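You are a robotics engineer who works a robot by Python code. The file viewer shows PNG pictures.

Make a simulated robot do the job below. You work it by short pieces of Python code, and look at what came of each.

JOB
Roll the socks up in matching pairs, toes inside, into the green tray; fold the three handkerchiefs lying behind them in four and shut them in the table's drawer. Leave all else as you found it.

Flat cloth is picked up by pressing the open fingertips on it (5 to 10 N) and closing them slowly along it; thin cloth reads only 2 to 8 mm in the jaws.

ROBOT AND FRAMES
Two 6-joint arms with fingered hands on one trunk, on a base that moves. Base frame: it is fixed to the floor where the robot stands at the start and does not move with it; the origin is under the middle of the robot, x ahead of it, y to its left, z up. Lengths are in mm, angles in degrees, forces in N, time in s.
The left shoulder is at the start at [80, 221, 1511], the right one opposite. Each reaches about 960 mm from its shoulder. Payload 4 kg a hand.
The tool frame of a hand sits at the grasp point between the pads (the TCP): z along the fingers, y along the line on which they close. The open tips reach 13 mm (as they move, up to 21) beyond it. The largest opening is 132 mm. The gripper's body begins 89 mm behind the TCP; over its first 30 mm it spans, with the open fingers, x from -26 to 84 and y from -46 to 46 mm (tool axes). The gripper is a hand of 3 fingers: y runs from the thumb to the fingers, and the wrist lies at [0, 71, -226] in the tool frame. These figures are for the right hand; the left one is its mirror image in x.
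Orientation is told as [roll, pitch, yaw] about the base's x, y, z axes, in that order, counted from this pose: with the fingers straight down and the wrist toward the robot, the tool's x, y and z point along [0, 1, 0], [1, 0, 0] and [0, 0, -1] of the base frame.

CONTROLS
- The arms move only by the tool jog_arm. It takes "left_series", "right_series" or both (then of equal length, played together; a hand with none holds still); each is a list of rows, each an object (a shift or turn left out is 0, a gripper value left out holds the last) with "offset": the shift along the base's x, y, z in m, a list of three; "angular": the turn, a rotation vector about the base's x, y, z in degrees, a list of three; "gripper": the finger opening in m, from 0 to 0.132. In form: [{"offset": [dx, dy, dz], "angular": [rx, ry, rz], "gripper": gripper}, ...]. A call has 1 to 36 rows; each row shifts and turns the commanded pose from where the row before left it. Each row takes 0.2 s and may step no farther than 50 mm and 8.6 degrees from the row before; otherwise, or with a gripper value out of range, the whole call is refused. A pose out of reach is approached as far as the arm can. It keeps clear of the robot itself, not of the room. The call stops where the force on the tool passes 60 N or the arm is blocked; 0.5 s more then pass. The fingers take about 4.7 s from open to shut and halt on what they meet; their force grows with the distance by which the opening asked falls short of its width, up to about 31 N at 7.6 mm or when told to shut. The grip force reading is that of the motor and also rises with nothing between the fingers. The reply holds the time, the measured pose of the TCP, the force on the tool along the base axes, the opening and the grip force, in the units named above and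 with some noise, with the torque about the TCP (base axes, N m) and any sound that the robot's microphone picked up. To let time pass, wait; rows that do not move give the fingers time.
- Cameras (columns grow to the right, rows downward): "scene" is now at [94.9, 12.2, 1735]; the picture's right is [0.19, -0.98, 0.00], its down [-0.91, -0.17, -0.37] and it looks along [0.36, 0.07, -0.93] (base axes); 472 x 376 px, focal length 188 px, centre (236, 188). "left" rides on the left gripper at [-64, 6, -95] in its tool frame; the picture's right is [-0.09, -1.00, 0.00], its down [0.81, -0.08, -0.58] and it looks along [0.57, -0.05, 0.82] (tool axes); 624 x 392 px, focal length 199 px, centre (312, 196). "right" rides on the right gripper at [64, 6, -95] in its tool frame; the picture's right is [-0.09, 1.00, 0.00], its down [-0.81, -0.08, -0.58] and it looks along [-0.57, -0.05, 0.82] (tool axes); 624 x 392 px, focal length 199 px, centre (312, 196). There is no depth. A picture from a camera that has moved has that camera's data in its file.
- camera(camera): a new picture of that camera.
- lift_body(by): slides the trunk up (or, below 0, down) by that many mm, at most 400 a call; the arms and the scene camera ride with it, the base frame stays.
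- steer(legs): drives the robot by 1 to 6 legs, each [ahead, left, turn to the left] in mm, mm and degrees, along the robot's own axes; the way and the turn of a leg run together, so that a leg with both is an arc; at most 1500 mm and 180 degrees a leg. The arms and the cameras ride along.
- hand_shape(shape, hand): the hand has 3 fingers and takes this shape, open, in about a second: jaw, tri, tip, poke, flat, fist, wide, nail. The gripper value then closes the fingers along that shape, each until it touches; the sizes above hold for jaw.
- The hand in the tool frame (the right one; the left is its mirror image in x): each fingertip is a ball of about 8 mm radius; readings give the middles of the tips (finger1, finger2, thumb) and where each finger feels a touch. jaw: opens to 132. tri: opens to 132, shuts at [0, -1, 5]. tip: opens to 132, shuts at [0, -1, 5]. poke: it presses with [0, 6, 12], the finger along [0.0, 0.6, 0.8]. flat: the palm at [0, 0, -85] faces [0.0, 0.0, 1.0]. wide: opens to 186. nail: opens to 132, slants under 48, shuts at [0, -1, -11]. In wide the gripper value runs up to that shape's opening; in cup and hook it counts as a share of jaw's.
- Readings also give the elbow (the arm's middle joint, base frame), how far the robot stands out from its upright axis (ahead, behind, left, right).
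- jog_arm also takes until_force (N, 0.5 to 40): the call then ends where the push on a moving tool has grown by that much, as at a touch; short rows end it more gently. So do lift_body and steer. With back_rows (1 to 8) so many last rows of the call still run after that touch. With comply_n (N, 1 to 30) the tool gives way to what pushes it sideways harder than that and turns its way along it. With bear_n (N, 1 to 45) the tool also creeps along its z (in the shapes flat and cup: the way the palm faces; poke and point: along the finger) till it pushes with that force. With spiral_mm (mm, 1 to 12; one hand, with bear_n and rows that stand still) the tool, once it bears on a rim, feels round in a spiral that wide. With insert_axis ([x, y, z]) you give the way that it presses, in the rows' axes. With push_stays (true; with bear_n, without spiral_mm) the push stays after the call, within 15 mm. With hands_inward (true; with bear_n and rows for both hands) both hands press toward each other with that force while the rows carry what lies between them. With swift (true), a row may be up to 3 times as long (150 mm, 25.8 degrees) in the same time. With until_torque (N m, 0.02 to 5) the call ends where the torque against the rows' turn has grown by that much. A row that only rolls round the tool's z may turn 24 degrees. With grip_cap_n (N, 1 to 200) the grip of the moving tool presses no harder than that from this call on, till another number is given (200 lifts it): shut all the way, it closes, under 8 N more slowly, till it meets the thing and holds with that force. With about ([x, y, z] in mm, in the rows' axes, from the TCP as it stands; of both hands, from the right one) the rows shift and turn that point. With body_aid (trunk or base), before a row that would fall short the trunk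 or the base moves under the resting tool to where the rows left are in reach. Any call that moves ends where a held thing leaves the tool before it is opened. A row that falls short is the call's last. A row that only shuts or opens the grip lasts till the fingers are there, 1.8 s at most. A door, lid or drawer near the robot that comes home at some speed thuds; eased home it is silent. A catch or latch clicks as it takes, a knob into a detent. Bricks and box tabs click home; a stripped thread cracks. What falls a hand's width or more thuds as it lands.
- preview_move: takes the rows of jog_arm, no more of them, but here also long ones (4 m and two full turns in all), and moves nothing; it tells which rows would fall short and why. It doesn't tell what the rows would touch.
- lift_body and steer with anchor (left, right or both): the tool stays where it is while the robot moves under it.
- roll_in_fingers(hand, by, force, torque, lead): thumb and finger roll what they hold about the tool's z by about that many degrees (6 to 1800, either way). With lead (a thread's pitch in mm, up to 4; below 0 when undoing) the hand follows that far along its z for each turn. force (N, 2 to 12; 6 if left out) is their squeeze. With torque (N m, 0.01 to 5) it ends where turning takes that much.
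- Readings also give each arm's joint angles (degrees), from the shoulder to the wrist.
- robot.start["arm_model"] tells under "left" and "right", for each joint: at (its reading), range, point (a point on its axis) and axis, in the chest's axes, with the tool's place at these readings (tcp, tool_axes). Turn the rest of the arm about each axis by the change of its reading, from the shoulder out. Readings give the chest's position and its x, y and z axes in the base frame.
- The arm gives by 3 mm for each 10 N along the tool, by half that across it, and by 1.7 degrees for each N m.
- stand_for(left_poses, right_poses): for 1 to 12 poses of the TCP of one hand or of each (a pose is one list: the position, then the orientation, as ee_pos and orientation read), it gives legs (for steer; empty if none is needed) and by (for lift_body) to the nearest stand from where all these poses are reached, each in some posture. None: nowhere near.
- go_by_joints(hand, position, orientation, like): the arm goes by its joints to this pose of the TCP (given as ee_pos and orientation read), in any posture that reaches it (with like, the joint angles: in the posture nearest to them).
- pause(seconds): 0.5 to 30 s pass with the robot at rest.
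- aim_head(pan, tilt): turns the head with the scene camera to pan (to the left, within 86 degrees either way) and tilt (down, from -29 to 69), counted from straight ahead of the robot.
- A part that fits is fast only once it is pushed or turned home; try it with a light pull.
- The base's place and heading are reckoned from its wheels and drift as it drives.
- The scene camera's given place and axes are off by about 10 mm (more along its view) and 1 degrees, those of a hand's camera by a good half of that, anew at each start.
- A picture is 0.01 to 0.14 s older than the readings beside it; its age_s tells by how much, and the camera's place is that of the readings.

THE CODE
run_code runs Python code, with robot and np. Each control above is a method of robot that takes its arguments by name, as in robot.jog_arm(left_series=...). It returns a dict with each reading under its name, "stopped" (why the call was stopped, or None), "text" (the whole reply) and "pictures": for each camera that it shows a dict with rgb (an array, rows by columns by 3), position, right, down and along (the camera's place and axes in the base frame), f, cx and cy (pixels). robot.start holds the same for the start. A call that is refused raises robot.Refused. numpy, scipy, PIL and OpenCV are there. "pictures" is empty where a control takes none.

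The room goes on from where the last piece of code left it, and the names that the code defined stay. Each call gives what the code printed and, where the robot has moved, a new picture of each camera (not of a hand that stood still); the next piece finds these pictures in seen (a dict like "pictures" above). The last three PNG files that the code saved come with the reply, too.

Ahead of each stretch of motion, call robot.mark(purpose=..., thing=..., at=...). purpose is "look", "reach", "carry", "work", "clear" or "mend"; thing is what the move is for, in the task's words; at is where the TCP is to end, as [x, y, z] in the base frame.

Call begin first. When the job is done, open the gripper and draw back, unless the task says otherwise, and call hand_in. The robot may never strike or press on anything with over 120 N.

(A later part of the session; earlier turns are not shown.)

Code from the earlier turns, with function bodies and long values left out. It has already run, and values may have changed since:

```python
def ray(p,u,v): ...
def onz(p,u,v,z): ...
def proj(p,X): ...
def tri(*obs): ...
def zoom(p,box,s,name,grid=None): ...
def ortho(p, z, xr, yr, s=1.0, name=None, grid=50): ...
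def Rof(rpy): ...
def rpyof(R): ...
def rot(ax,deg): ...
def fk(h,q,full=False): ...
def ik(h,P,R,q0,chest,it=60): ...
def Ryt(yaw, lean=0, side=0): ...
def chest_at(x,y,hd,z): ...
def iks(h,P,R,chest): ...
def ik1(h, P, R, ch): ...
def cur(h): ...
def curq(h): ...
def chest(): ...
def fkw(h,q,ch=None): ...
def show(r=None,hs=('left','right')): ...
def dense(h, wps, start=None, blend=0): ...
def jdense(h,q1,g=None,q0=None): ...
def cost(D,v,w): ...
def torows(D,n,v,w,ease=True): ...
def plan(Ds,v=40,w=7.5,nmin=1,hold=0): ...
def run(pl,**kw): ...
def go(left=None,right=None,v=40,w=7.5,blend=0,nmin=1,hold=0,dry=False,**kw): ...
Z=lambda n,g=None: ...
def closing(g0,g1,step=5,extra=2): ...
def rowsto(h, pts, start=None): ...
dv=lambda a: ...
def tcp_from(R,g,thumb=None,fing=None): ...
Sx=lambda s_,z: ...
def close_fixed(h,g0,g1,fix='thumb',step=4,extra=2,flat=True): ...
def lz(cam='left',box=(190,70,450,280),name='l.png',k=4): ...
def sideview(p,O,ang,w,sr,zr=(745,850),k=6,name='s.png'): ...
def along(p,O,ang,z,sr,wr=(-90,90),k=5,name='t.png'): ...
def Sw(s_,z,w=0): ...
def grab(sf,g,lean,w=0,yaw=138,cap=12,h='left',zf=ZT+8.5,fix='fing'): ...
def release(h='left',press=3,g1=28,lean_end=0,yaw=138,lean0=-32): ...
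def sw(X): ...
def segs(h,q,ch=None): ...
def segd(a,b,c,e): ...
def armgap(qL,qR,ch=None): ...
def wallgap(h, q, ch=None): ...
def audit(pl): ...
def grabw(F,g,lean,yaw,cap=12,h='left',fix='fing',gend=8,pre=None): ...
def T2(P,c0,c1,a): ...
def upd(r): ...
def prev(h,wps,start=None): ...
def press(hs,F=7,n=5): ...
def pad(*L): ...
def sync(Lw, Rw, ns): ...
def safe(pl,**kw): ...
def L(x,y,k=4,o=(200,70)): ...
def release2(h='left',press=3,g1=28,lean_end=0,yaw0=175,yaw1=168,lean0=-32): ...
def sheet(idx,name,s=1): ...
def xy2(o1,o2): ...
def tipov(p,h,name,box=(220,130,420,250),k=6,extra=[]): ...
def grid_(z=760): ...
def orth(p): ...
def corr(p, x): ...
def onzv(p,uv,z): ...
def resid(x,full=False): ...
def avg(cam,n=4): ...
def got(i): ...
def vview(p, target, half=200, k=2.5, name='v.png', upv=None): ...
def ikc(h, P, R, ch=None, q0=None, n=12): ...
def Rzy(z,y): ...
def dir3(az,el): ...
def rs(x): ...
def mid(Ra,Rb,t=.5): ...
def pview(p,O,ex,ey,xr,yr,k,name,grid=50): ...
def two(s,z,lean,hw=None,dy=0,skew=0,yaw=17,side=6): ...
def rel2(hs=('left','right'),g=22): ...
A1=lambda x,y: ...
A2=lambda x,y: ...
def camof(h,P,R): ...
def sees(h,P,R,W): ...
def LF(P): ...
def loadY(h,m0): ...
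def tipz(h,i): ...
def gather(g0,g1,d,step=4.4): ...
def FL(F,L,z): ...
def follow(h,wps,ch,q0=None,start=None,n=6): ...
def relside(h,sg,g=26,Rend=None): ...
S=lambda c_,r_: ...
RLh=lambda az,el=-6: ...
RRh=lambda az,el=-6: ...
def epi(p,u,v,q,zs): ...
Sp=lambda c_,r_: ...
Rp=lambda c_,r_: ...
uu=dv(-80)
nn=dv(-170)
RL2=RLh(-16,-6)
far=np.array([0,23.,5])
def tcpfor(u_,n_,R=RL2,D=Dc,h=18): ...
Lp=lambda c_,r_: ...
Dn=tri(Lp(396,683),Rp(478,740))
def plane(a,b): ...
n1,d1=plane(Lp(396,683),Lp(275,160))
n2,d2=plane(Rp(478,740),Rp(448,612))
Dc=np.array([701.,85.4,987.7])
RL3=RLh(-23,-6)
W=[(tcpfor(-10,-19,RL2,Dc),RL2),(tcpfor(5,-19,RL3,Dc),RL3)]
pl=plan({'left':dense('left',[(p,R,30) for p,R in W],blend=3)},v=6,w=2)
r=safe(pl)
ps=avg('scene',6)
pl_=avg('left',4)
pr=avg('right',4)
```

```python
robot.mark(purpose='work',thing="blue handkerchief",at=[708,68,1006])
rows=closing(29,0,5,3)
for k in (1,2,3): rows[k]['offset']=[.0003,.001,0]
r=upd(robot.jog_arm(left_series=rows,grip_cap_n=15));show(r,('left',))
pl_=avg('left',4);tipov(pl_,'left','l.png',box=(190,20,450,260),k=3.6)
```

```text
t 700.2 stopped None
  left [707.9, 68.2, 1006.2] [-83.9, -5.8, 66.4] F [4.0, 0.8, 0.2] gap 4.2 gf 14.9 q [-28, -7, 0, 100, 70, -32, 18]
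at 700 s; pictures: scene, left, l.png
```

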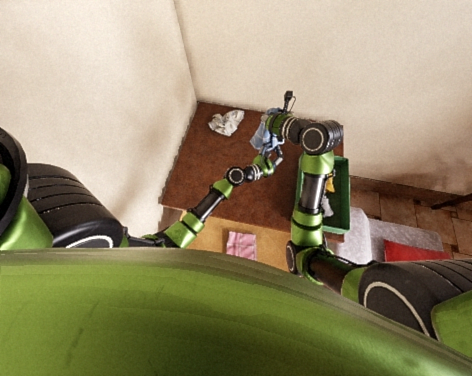

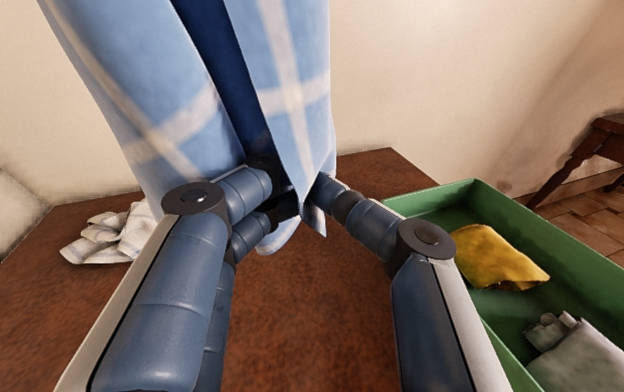

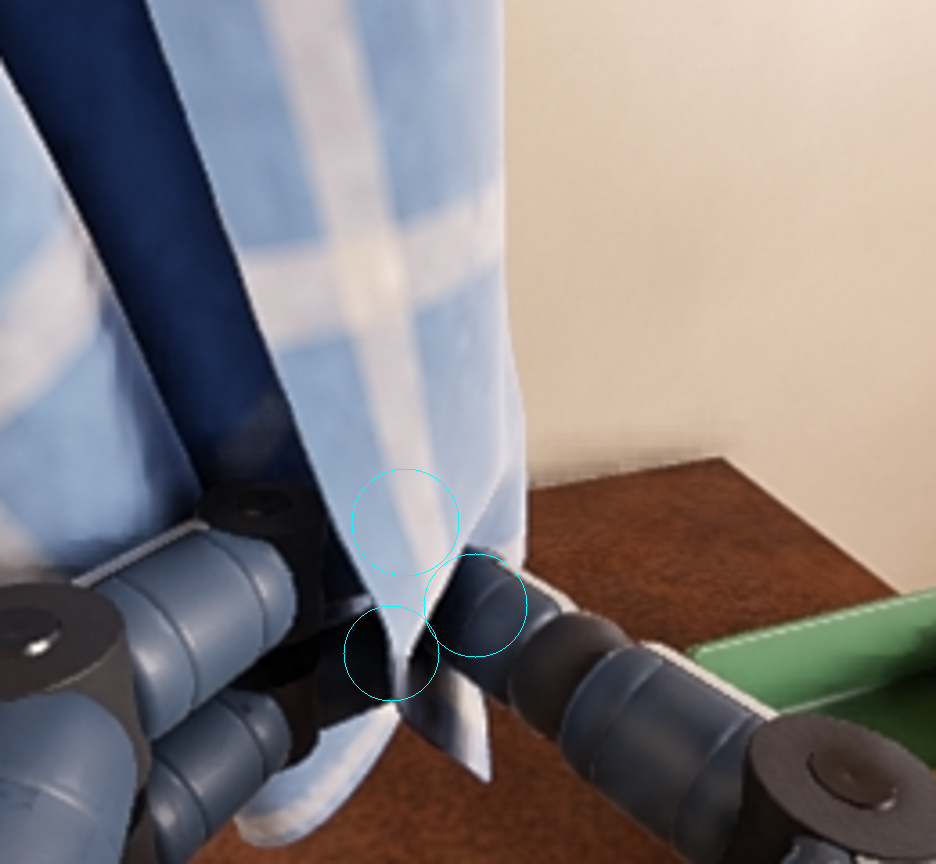

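```python
RH=Ryt(-8,-52,6)
Lw=[(np.array([650,110,1030.]),mid(cur('left')[1],RH,.25)),(np.array([650,190,1115.]),mid(cur('left')[1],RH,.65)),(np.array([685,180,1185.]),RH)]
Rw=[(np.array([738,62,1155.]),Ryt(-85,0,-58)),(np.array([742,50,1100.]),Ryt(-82,0,-66)),(np.array([728,55,1070.]),RRh(12,-14))]
print(follow('left',Lw,chest()));print(follow('right',Rw,chest()))
pl=sync(Lw,Rw,[5,6,5]);a=audit(pl);print(a[:,0].round())
print(robot.preview_move(**pl)['text'][:300])
print([round(np.linalg.norm(a[0]-b[0])) for a,b in zip(Lw,Rw)])
```

```text
[([-26, -15, 0, 119, 40, -53, 38], True, 28), ([-17, -4, 0, 138, 24, -105, 38], True, 9), ([-25, 20, 0, 136, 1, -115, 25], False, 0)]
[([-7, 6, 0, 128, 44, -81, 79], True, 15), ([-3, -2, 0, 121, 54, -69, 58], True, 20), ([-1, -7, 0, 116, 65, -65, 33], True, 27)]
rows 18 min arm gap 55 (row 7), wall gap 128, min z L 1007 R 1070
[ 58.  59.  62.  65.  67.  67.  61.  55.  56.  59.  64.  69.  70.  69.
  79.  92. 118. 124.]
left hand would fall short: row 14, 15, 16, 17 (row 14: joint 5 at its end (1 is at the shoulder); short by 9.0 mm and 3.0 degrees; the last pose is in reach with the trunk moved by 150.0 mm; with body_aid the robot looks for a place from which the rows are in reach)
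left fingertips at the last pose
[160, 168, 175]
at 700 s; pictures: scene
```

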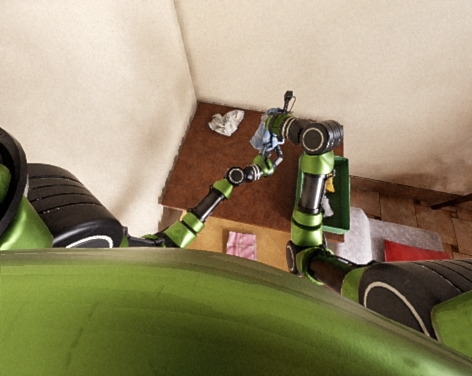

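```python
for PP in([690,185,1175],[720,185,1175]):
  for yaw,lean,side in[(-22,-66,6),(-10,-70,6),(0,-72,6),(-10,-66,25),(-10,-60,-10)]:
    R=Ryt(yaw,lean,side);print(PP,yaw,lean,side,R[:,2].round(2),follow('left',[(np.array([650,190,1115.]),mid(cur('left')[1],R,.65)),(np.array(PP,float),R)],chest())[-1])
```

```text
[690, 185, 1175] -22 -66 6 [ 0.83 -0.38 -0.4 ] ([-20, 8, 0, 137, 4, -115, 8], False, 0)
[690, 185, 1175] -10 -70 6 [ 0.92 -0.2  -0.34] ([-28, 6, 0, 137, -7, -113, 20], True, 2)
[690, 185, 1175] 0 -72 6 [ 0.95 -0.03 -0.31] ([-34, 7, 0, 135, -17, -111, 31], True, 4)
[690, 185, 1175] -10 -66 25 [ 0.87 -0.33 -0.37] ([-18, 5, 0, 138, 16, -110, 30], True, 5)
[690, 185, 1175] -10 -60 -10 [ 0.87 -0.06 -0.49] ([-33, 15, 0, 132, -24, -115, 8], False, 0)
[720, 185, 1175] -22 -66 6 [ 0.83 -0.38 -0.4 ] ([-18, 12, 0, 132, 5, -115, 7], False, 0)
[720, 185, 1175] -10 -70 6 [ 0.92 -0.2  -0.34] ([-25, 9, 0, 133, -6, -112, 19], True, 3)
[720, 185, 1175] 0 -72 6 [ 0.95 -0.03 -0.31] ([-31, 10, 0, 131, -15, -110, 29], True, 5)
[720, 185, 1175] -10 -66 25 [ 0.87 -0.33 -0.37] ([-16, 9, 0, 133, 17, -109, 28], True, 6)
[720, 185, 1175] -10 -60 -10 [ 0.87 -0.06 -0.49] ([-30, 18, 0, 127, -22, -115, 8], False, 0)
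at 700 s; pictures: none, as the robot has not moved
```

```python
RH=Ryt(-4,-75,10)
Lw=[(np.array([650,110,1030.]),mid(cur('left')[1],RH,.25)),(np.array([655,188,1110.]),mid(cur('left')[1],RH,.65)),(np.array([705,182,1172.]),RH)]
Rw=[(np.array([738,62,1155.]),Ryt(-85,0,-58)),(np.array([742,48,1100.]),Ryt(-82,0,-66)),(np.array([722,50,1062.]),RRh(12,-14))]
print(follow('left',Lw,chest())[-1],[round(np.linalg.norm(a[0]-b[0])) for a,b in zip(Lw,Rw)])
robot.mark(purpose='work',thing="blue handkerchief",at=[705,182,1172])
pl=sync(Lw,Rw,[5,6,5]);r=safe(pl);show(r)
ps=avg('scene',6);pl_=avg('left',3);pr=avg('right',3)
zoom(ps,(200,80,330,200),7,'s.png');zoom(pr,(0,0,624,392),2,'r.png');zoom(pl_,(0,0,624,392),2,'l.png')
```

```text
([-30, 4, 0, 134, -11, -103, 29], True, 10) [160, 165, 173]
rows 18 min arm gap 58 (row 0), wall gap 118, min z L 1007 R 1062
t 704.3 stopped None
  left [704.5, 179.5, 1167.0] [-32.8, -71.4, 27.4] F [4.0, -10.1, -12.2] gap 0.0 gf 14.8 q [-31, 4, 0, 134, -11, -104, 29]
  right [721.8, 53.6, 1067.2] [76.4, -4.2, -76.9] F [-2.8, 14.1, 13.7] gap 3.7 gf 14.8 q [-1, -9, 0, 116, 66, -65, 32]
at 705 s; pictures: scene, right, left, s.png, r.png, l.png
```

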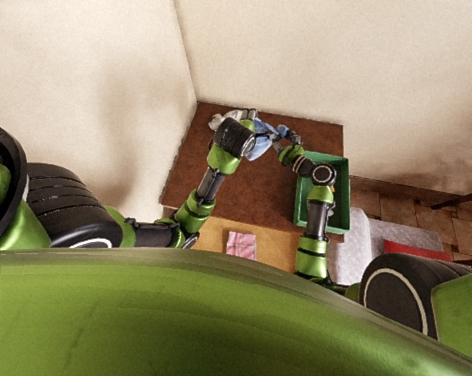

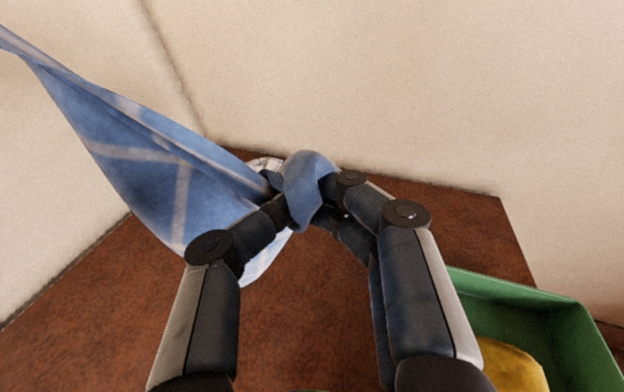

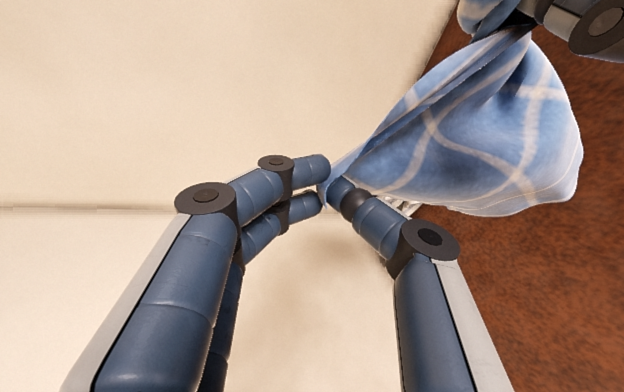

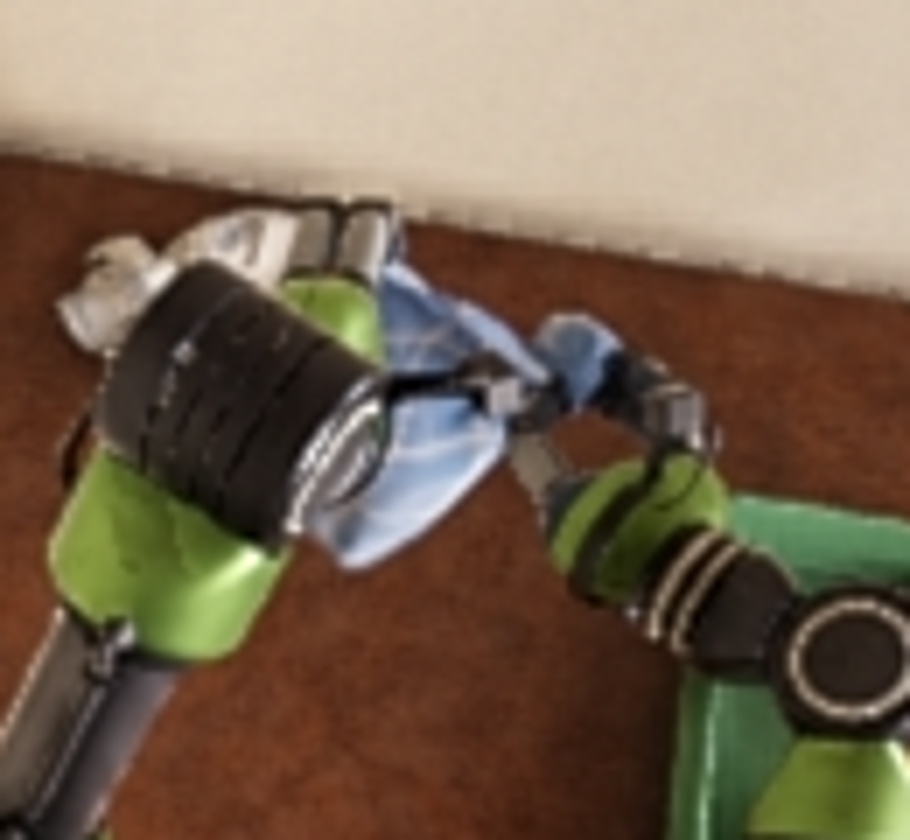

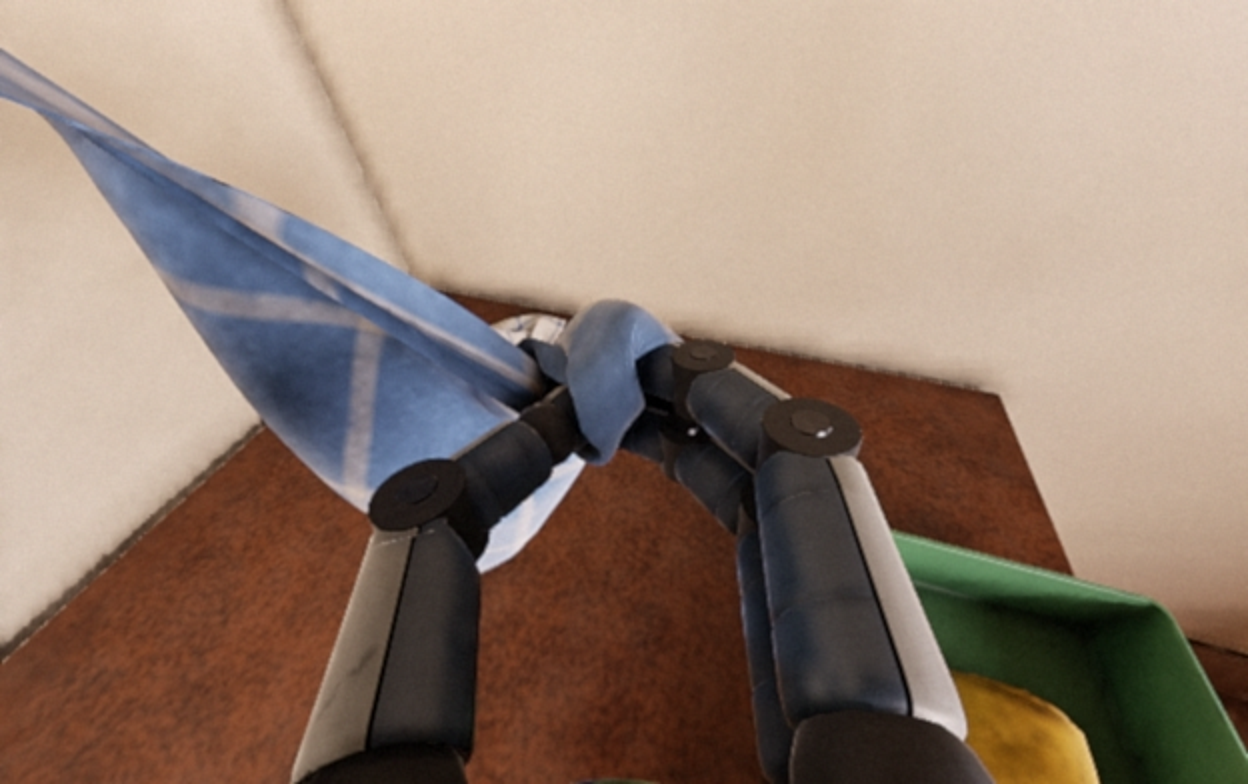

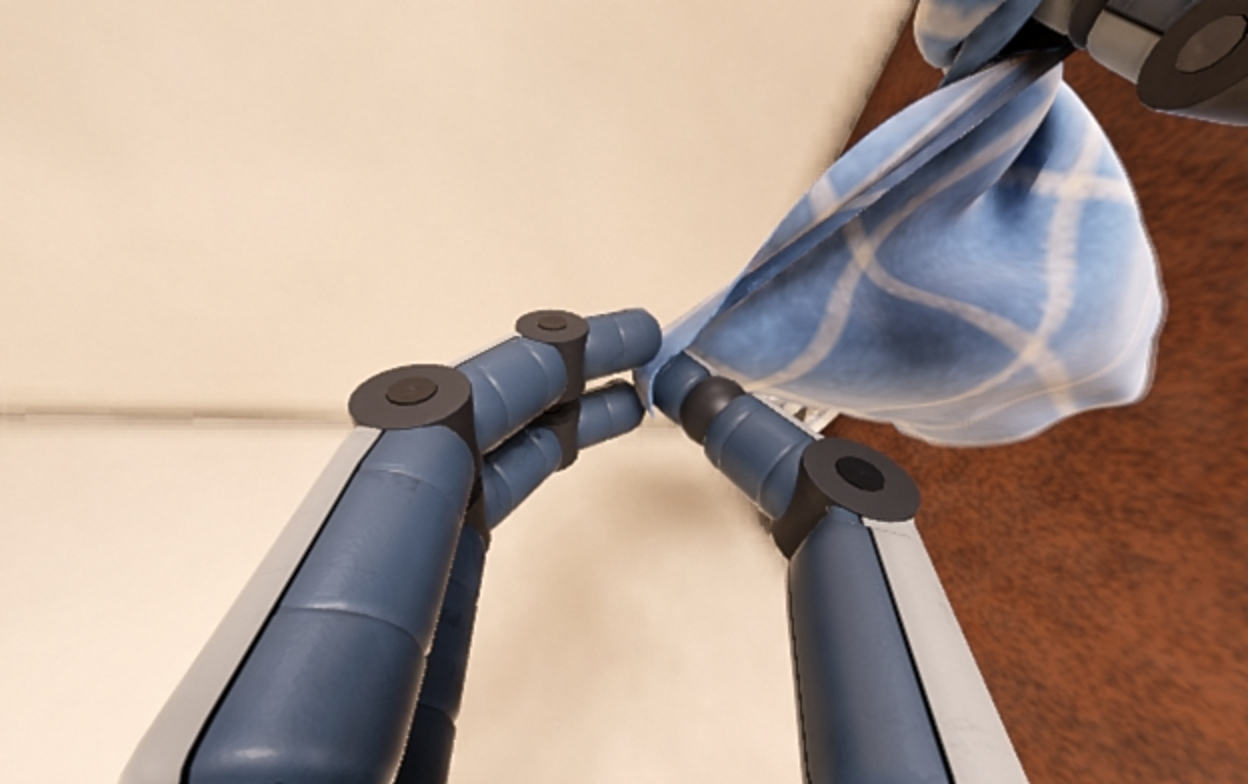

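```python
robot.mark(purpose='clear',thing="blue handkerchief",at=[640,40,1040])
r=upd(robot.jog_arm(right_series=[{'offset':[0,.012,.008]},{'offset':[0,.014,.004]},{'offset':[0,.014,-.004]}]));show(r)
r=upd(robot.jog_arm(right_series=[{'gripper':.012},{'gripper':.022},{'gripper':.034},{'offset':[-.006,0,.002]},{'offset':[-.016,0,.004]},{'offset':[-.024,-.004,.004]},{'offset':[-.022,-.010,0]},{'offset':[-.012,-.012,-.004]}]));show(r)
r=upd(robot.pause(seconds=.6))
ps=avg('scene',6);pl_=avg('left',3);pr=avg('right',3)
zoom(ps,(200,80,330,200),7,'s.png');zoom(pr,(0,0,624,392),2,'r.png');zoom(pl_,(0,0,624,392),2,'l.png')
```

```text
t 706.9 stopped None
  left [705.2, 181.9, 1171.7] [-34.1, -71.7, 29.0] F [3.2, 1.1, -0.8] gap 0.0 gf 15.3 q [-30, 4, 0, 134, -11, -104, 29]
  right [721.8, 89.9, 1069.8] [75.9, -4.8, -77.0] F [-2.4, 2.0, 1.8] gap 3.7 gf 15.3 q [-8, -9, 0, 117, 61, -60, 37]
t 710.8 stopped None
  left [705.3, 181.7, 1171.4] [-34.1, -71.9, 28.6] F [3.3, 1.4, -0.2] gap 0.0 gf 15.1 q [-30, 4, 0, 134, -10, -104, 29]
  right [642.6, 64.7, 1075.7] [75.9, -4.8, -77.0] F [-2.1, 1.6, 1.5] gap 33.9 gf 0.1 q [-2, -21, 0, 128, 64, -64, 33]
at 713 s; pictures: scene, right, left, s.png, r.png, l.png
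```

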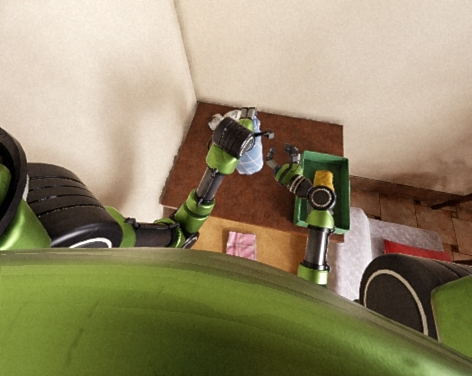

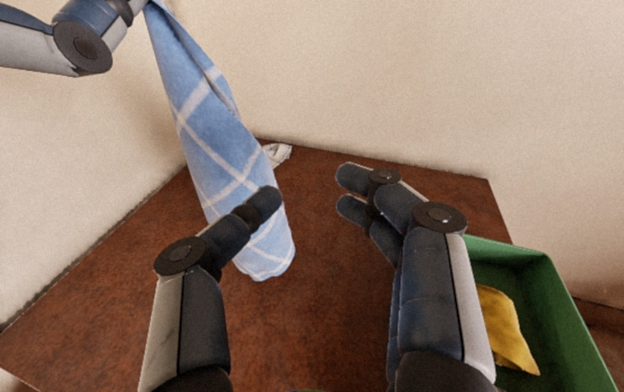

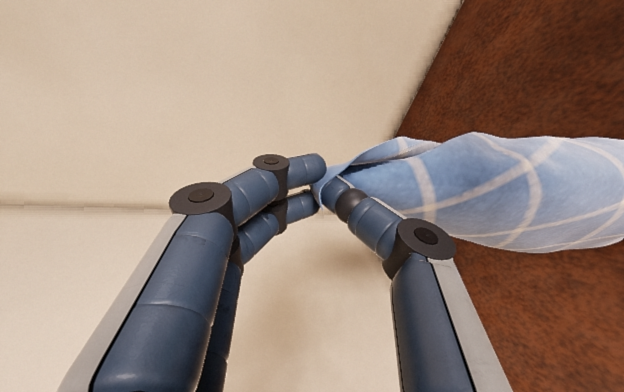

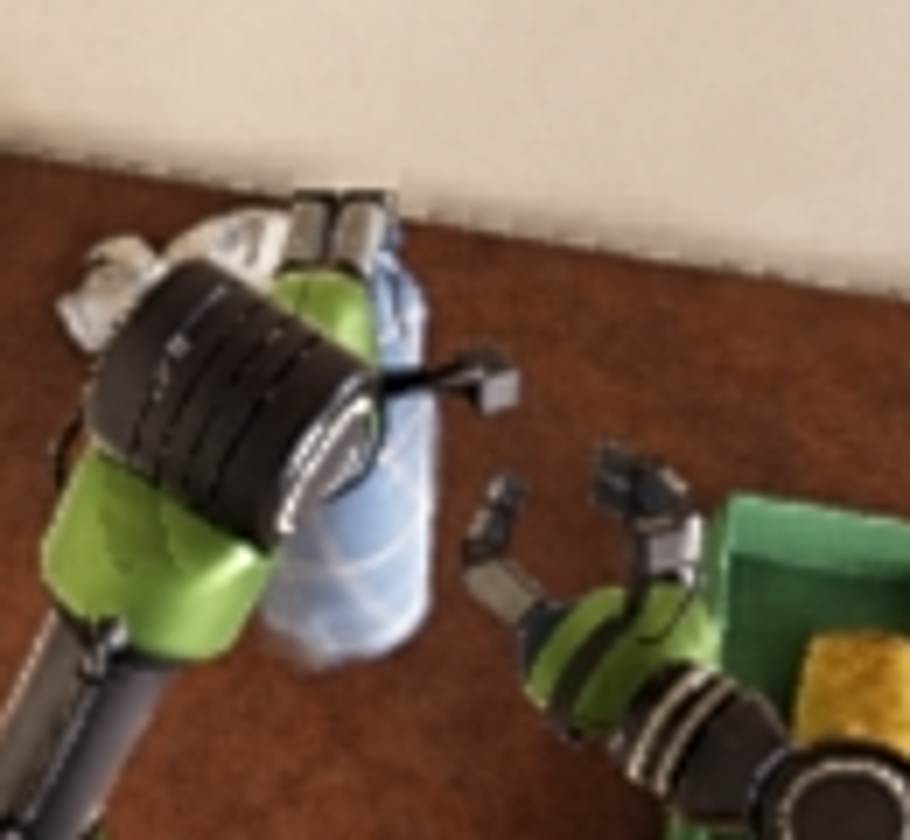

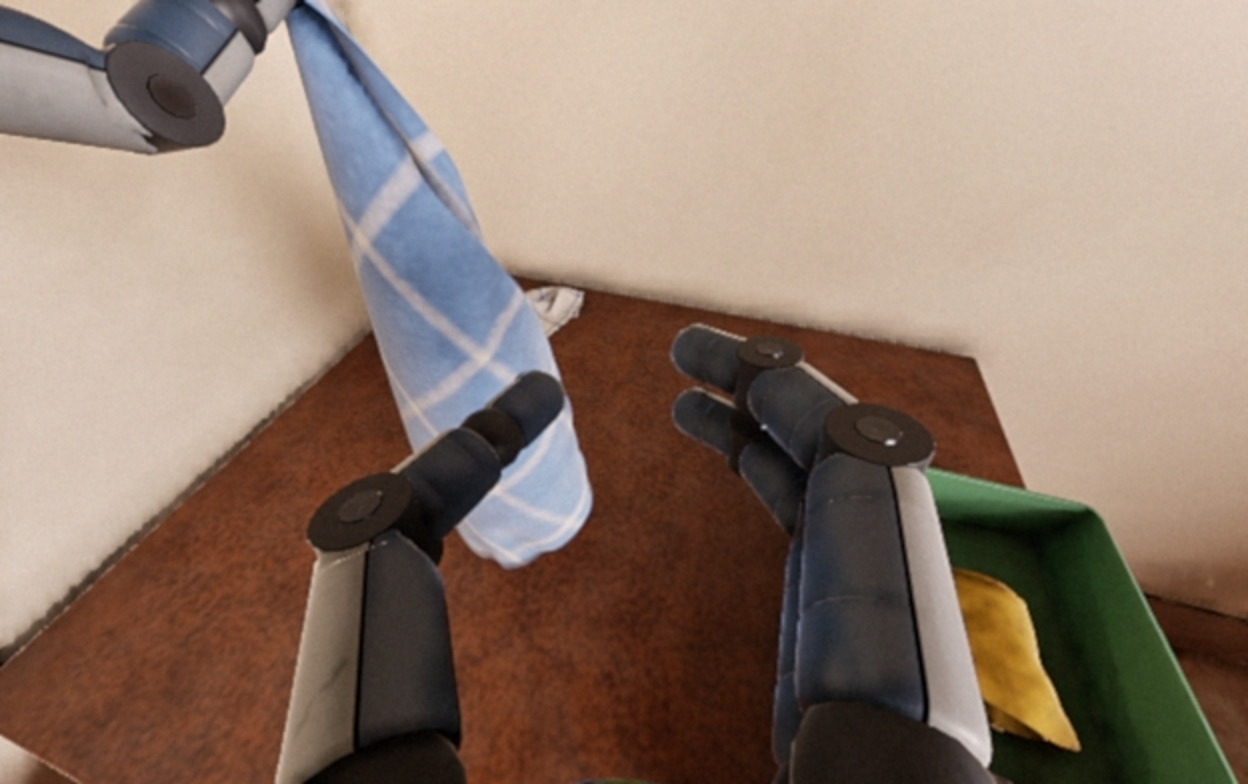

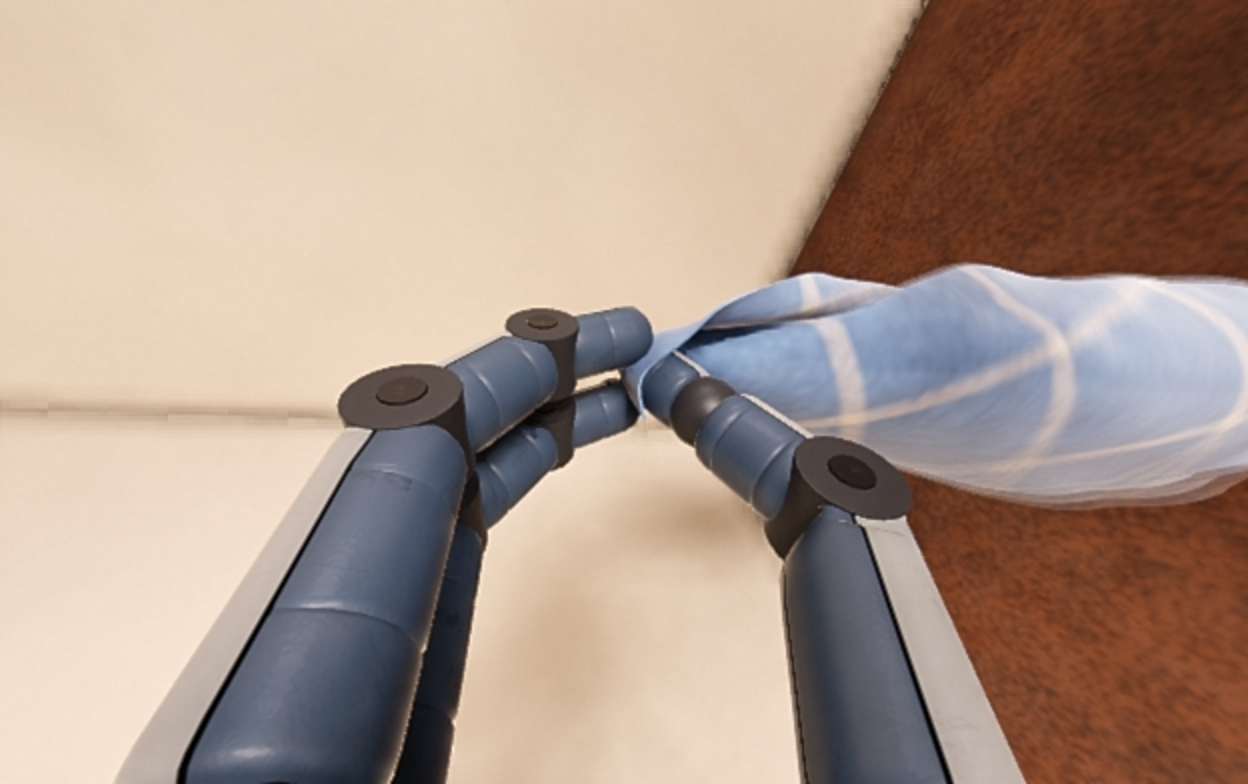

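```python
P,R=cur('left')
for PP in([705,182,1172],[680,170,1172],[660,150,1172]):
  for a in(-45,-60,-75,-90):
    o=follow('left',[(np.array(PP,float),rot([0,0,1],a)@R)],chest())[-1];print(PP,a,o,round(wallgap('left',np.array(o[0],float))))
pl_=avg('left',3);zoom(pl_,(290,140,400,230),9,'l.png');pr=avg('right',3);zoom(pr,(130,0,320,290),3.4,'r.png')
```

```text
[705, 182, 1172] -45 ([-4, 8, 0, 129, 31, -111, -19], True, 4) 153
[705, 182, 1172] -60 ([1, 14, 0, 121, 39, -115, -32], False, 0) 150
[705, 182, 1172] -75 ([3, 20, 0, 112, 45, -115, -45], False, 0) 136
[705, 182, 1172] -90 ([3, 27, 0, 101, 47, -115, -58], False, 0) 133
[680, 170, 1172] -45 ([-7, 5, 0, 133, 29, -111, -16], True, 4) 153
[680, 170, 1172] -60 ([-2, 11, 0, 126, 39, -115, -30], False, 0) 153
[680, 170, 1172] -75 ([1, 17, 0, 117, 45, -115, -42], False, 0) 150
[680, 170, 1172] -90 ([2, 24, 0, 107, 48, -115, -55], False, 0) 143
[660, 150, 1172] -45 ([-11, 3, 0, 135, 27, -110, -13], True, 5) 153
[660, 150, 1172] -60 ([-5, 9, 0, 129, 37, -115, -27], False, 0) 153
[660, 150, 1172] -75 ([-2, 15, 0, 120, 44, -115, -40], False, 0) 153
[660, 150, 1172] -90 ([-1, 22, 0, 110, 48, -115, -52], False, 0) 153
at 715 s; pictures: l.png, r.png
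```

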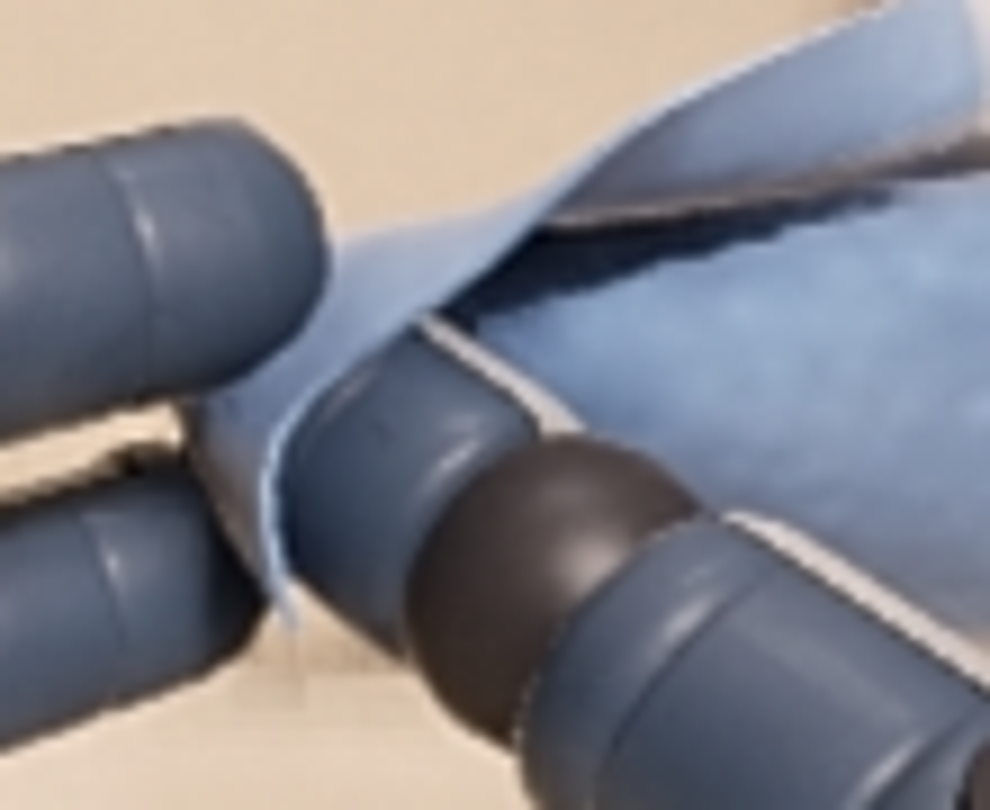

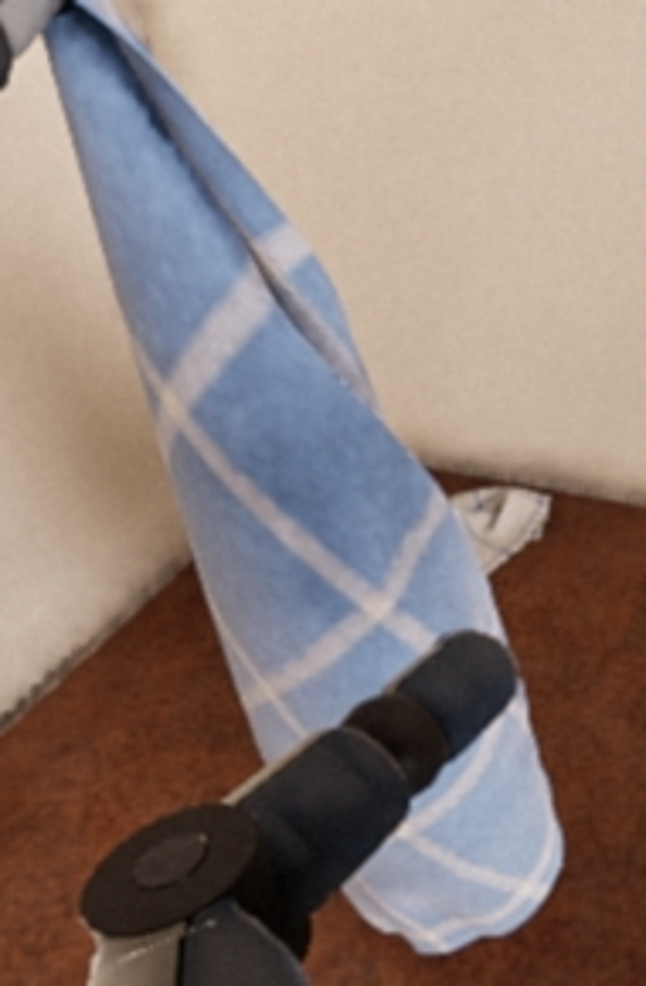

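```python
for a,dl in((-70,-12),(-80,-15),(-90,-18)):
    R2=rot([0,0,1],a)@Ryt(-4,-75+dl,10);o=follow('left',[(np.array([690,150,1172.]),R2)],chest())[-1];print(a,o,round(wallgap('left',np.array(o[0],float))))
for PP,az in(([575,40,960],25),([600,20,950],35),([620,0,950],45)):
    print(PP,az,ikc('right',PP,RRh(az,-8)),prev('right',[(np.array(PP,float),RRh(az,-8))]))
```

```text
-70 ([0, 10, 0, 117, 49, -107, -40], True, 8) 152
-80 ([2, 14, 0, 110, 55, -110, -49], True, 5) 144
-90 ([2, 19, 0, 101, 60, -113, -57], True, 2) 143
[575, 40, 960] 25 ([17, -24, 0, 107, 81, -87, -5], True, 20) right hand would fall short: row 1 (row 1: the arm would meet the robot's body; short by 9.0 mm and 1.0 degrees; the last pose is in reach with the trunk moved by 50.0 mm; with body_aid the robot looks for a place from which the rows are in reach)
[600, 20, 950] 35 ([22, -13, 0, 97, 79, -101, -7], True, 14) every row is in reach
[620, 0, 950] 45 ([24, -3, 0, 87, 77, -113, -9], True, 2) every row is in reach
at 715 s; pictures: scene
```

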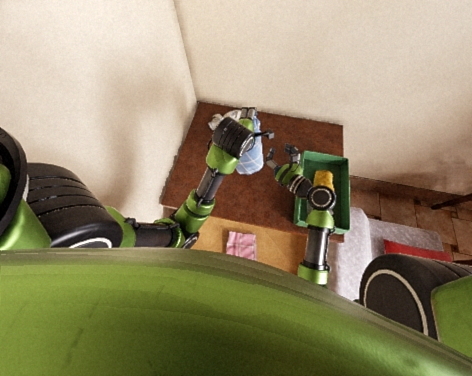

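```python
robot.mark(purpose='reach',thing="blue handkerchief",at=[615,35,965])
R2=rot([0,0,1],-80)@Ryt(-4,-91,10)
pl=plan({'left':dense('left',[(np.array([715,160,1178.]),R2,None)]),'right':dense('right',[(np.array([615,35,965.]),RRh(33,-6),32)])},v=16,w=6)
r=safe(pl);r=upd(robot.pause(seconds=1.2));show(r)
ps=avg('scene',6);pl_=avg('left',3);pr=avg('right',3)
T=cur('left')[0]-[0,0,210]
zoom(ps,(220,90,310,190),9,'s.png');mr=vview(pr,T,(130,230),2.2,'r.png');zoom(pl_,(0,0,624,392),2,'l.png')
```

```text
rows 15 min arm gap 69 (row 0), wall gap 134, min z L 1172 R 965
t 719.8 stopped None
  left [714.7, 161.3, 1179.1] [-97.0, -80.0, 13.1] F [2.5, -3.0, 0.0] gap 0.0 gf 15.4 q [3, 17, 0, 106, 57, -110, -50]
  right [615.6, 34.6, 965.6] [84.0, -5.1, -56.4] F [-1.9, 2.5, 2.5] gap 32.3 gf 0.1 q [18, -14, 0, 99, 82, -96, -6]
at 720 s; pictures: scene, right, left, s.png, r.png, l.png
```

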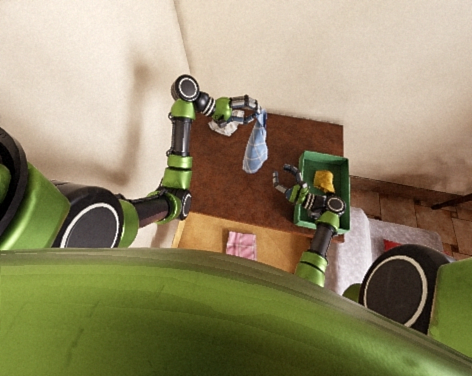

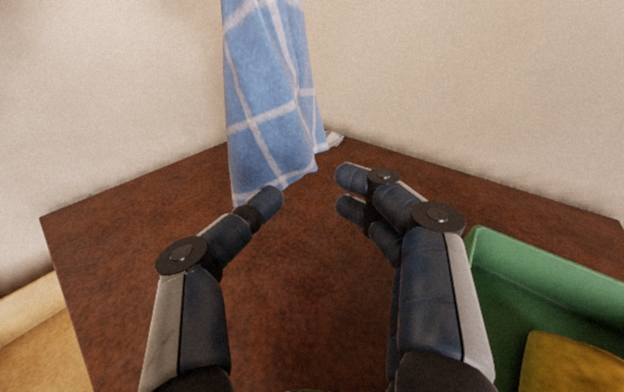

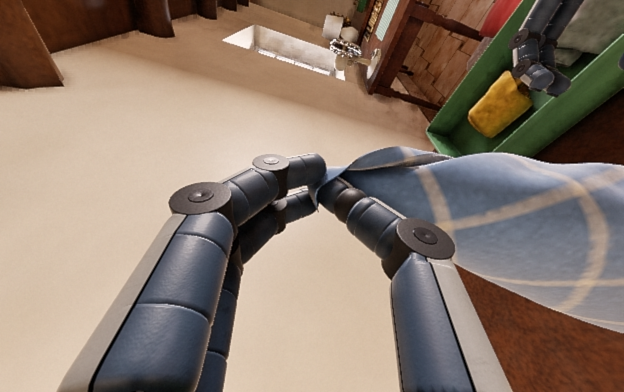

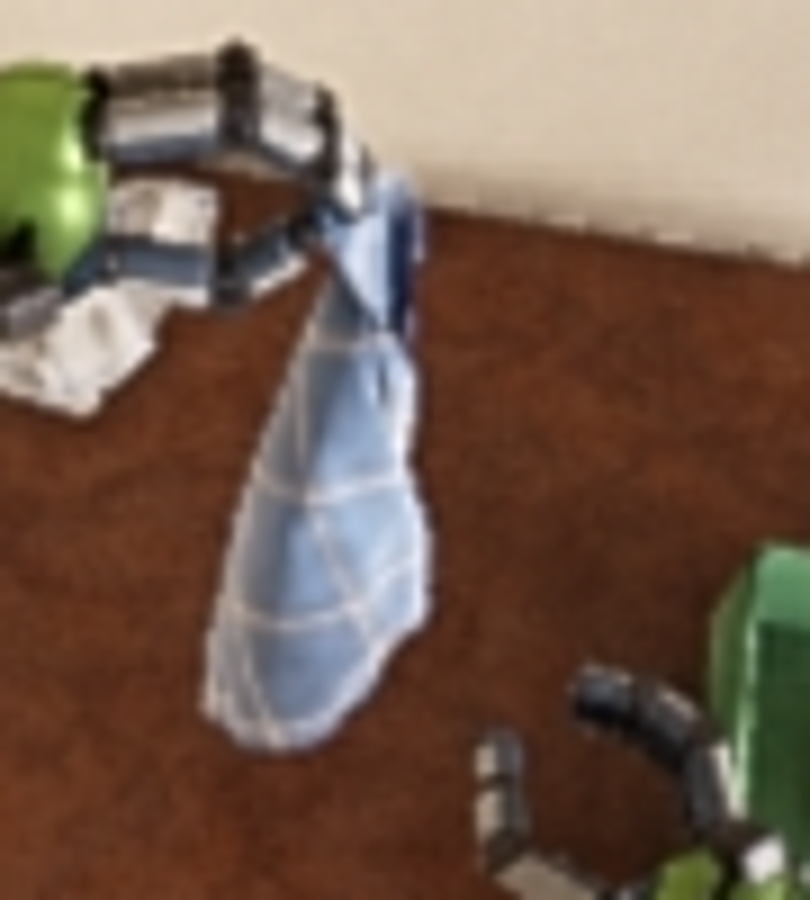

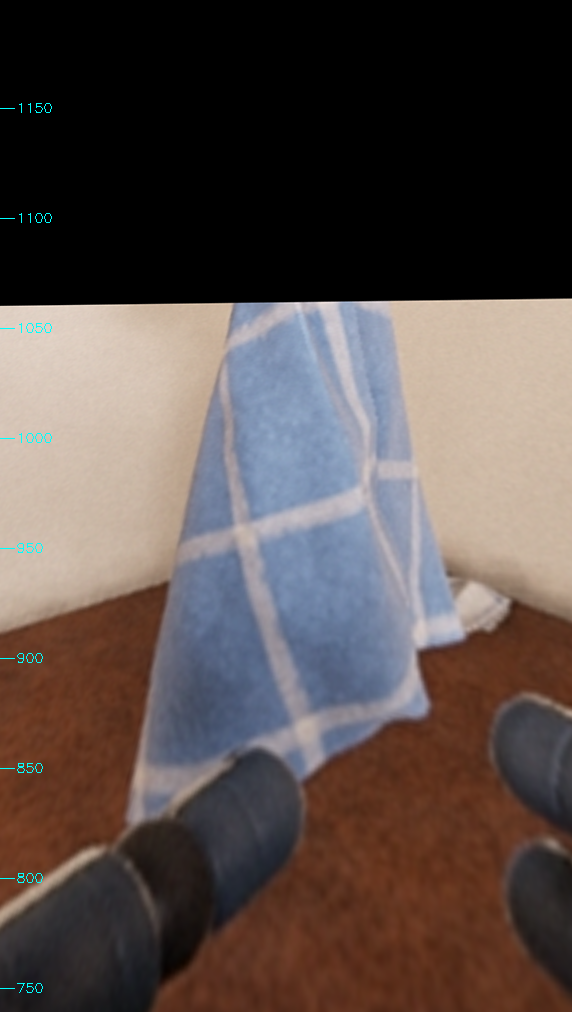

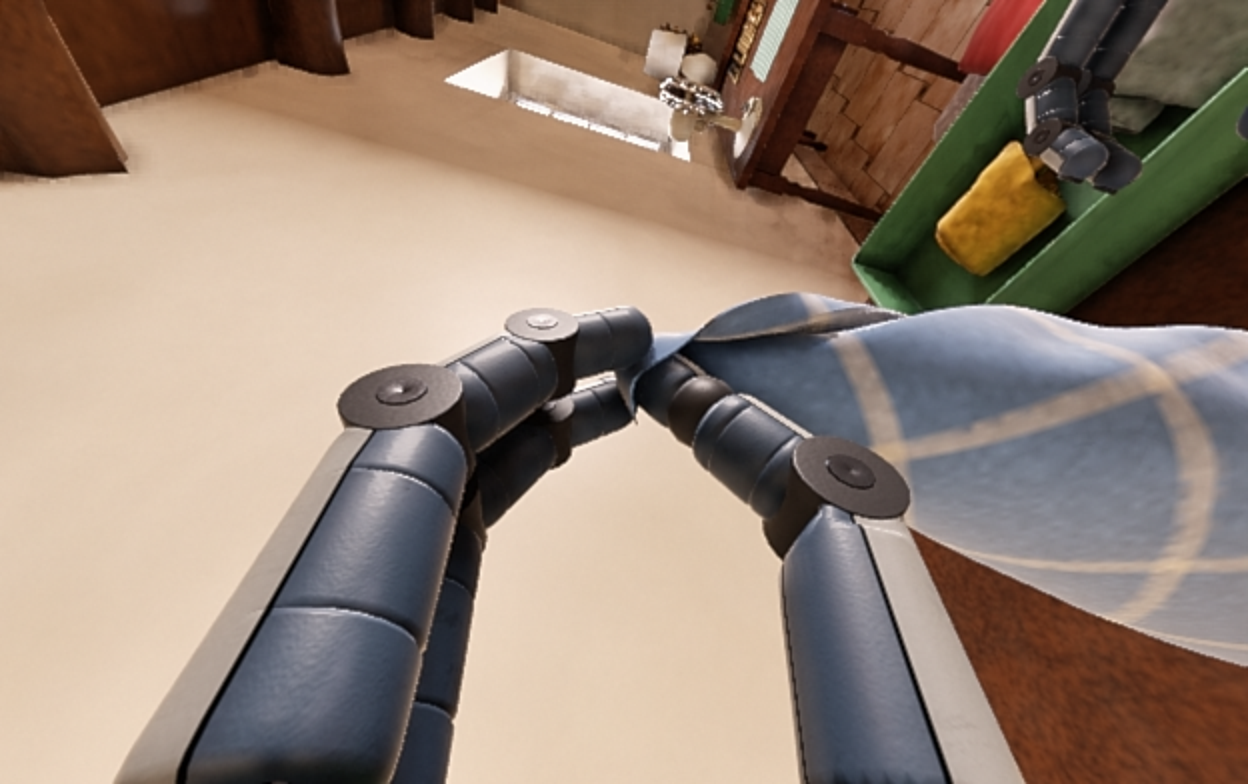

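```python
pr=avg('right',8);ps=avg('scene',10)
zoom(pr,(205,0,365,220),4.6,'r.png');zoom(ps,(235,102,280,180),13,'s.png')
```

```text
at 720 s; pictures: r.png, s.png
```

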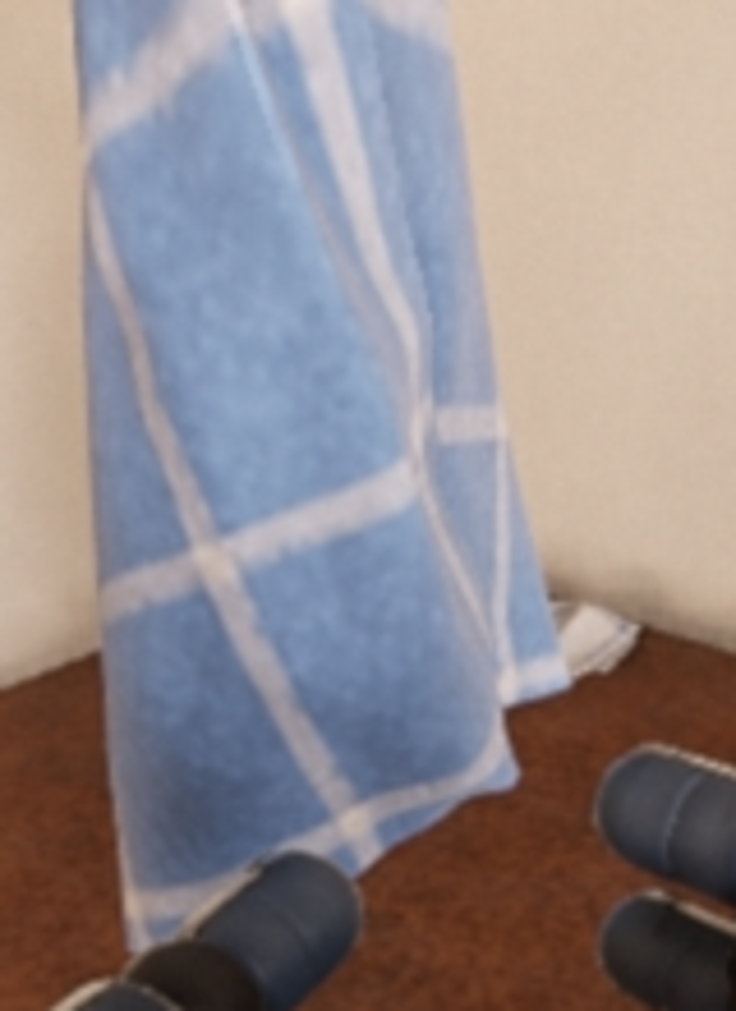

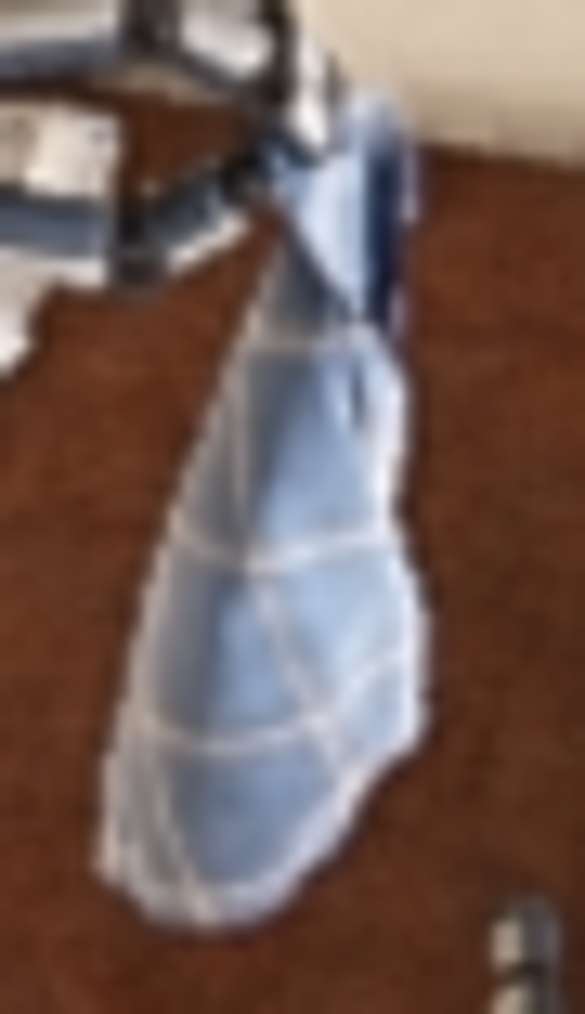

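```python
Rp=lambda c_,r_:(pr,205+c_/4.6,r_/4.6);Sp=lambda c_,r_:(ps,235+c_/13,102+r_/13)
print('A',tri(Rp(517,785),Sp(420,745)))
print('cross hem',tri(Rp(355,828),Sp(345,790)))
print('cross in',tri(Rp(213,555),Sp(320,715)))
print('edge cross',tri(Rp(415,475),Sp(412,655)))
print('hem2',tri(Rp(135,905),Sp(205,905)))
for z in range(860,920,10):
    W=onz(*Rp(570,688),z);print('far',W.round(),((proj(ps,W)-[235,102])*13).round())
for z in range(870,930,10):
    W=onz(*Rp(517,785),z);print('near',W.round(),((proj(ps,W)-[235,102])*13).round())
print(pr['position'])
```

```text
A (array([703.28619917,  86.36910456, 914.00759917]), [4.935720378844702, 4.935720378844709])
cross hem (array([679.13275752, 114.11641705, 908.92518117]), [1.0223426307871044, 1.0223426307870516])
cross in (array([664.59602516, 130.42090983, 978.79991998]), [0.5058778688593298, 0.5058778688594489])
edge cross (array([687.32595859, 100.69722254, 990.42889426]), [4.1143522342536745, 4.114352234253595])
hem2 (array([639.41519699, 158.03176306, 890.48020788]), [0.0327818625345041, 0.03278186253487937])
far [855. 147. 860.] [269. 462.]
far [838. 139. 870.] [291. 484.]
far [821. 130. 880.] [314. 506.]
far [804. 121. 890.] [338. 529.]
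far [787. 112. 900.] [363. 552.]
far [770. 103. 910.] [388. 577.]
near [767. 120. 870.] [328. 642.]
near [754. 112. 880.] [351. 659.]
near [741. 104. 890.] [373. 675.]
near [728.  97. 900.] [397. 692.]
near [715.  89. 910.] [421. 710.]
near [702.  81. 920.] [447. 728.]
[ 539.39162909  -16.80831881 1046.37120234]
at 720 s; pictures: none, as the robot has not moved
```

```python
P,R=cur('left')
R3=rot(R[:,2],100)@R
print(R3.round(2));o=follow('left',[(P,R3)],chest())[-1];print(o,round(wallgap('left',np.array(o[0],float))))
robot.mark(purpose='work',thing="blue handkerchief",at=P.round().tolist())
pl=plan({'left':dense('left',[(P,R3,None)])},v=16,w=7)
r=safe(pl);r=upd(robot.pause(seconds=1.2));show(r)
ps=avg('scene',6);pl_=avg('left',3);pr=avg('right',4)
zoom(ps,(220,90,310,190),9,'s.png');zoom(pr,(185,0,385,240),4,'r.png');zoom(pl_,(0,0,624,392),2,'l.png')
```

```text
[[-0.   -0.99  0.11]
 [ 0.02 -0.11 -0.99]
 [ 1.   -0.    0.02]]
([1, 2, 0, 114, 64, -45, -144], True, 14) 151
rows 16 min arm gap 208 (row 0), wall gap 133, min z L 1179 R 966
t 724.8 stopped None
  left [715.5, 161.0, 1178.7] [91.4, -0.2, -173.4] F [2.6, -2.8, 0.1] gap 0.0 gf 14.9 q [1, 1, 0, 114, 63, -45, -143]
  right [615.5, 34.5, 965.6] [84.0, -5.1, -56.4] F [-2.2, 2.6, 2.1] gap 32.3 gf 0.1 q [18, -14, 0, 99, 82, -96, -6]
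at 726 s; pictures: scene, left, s.png, r.png, l.png
```

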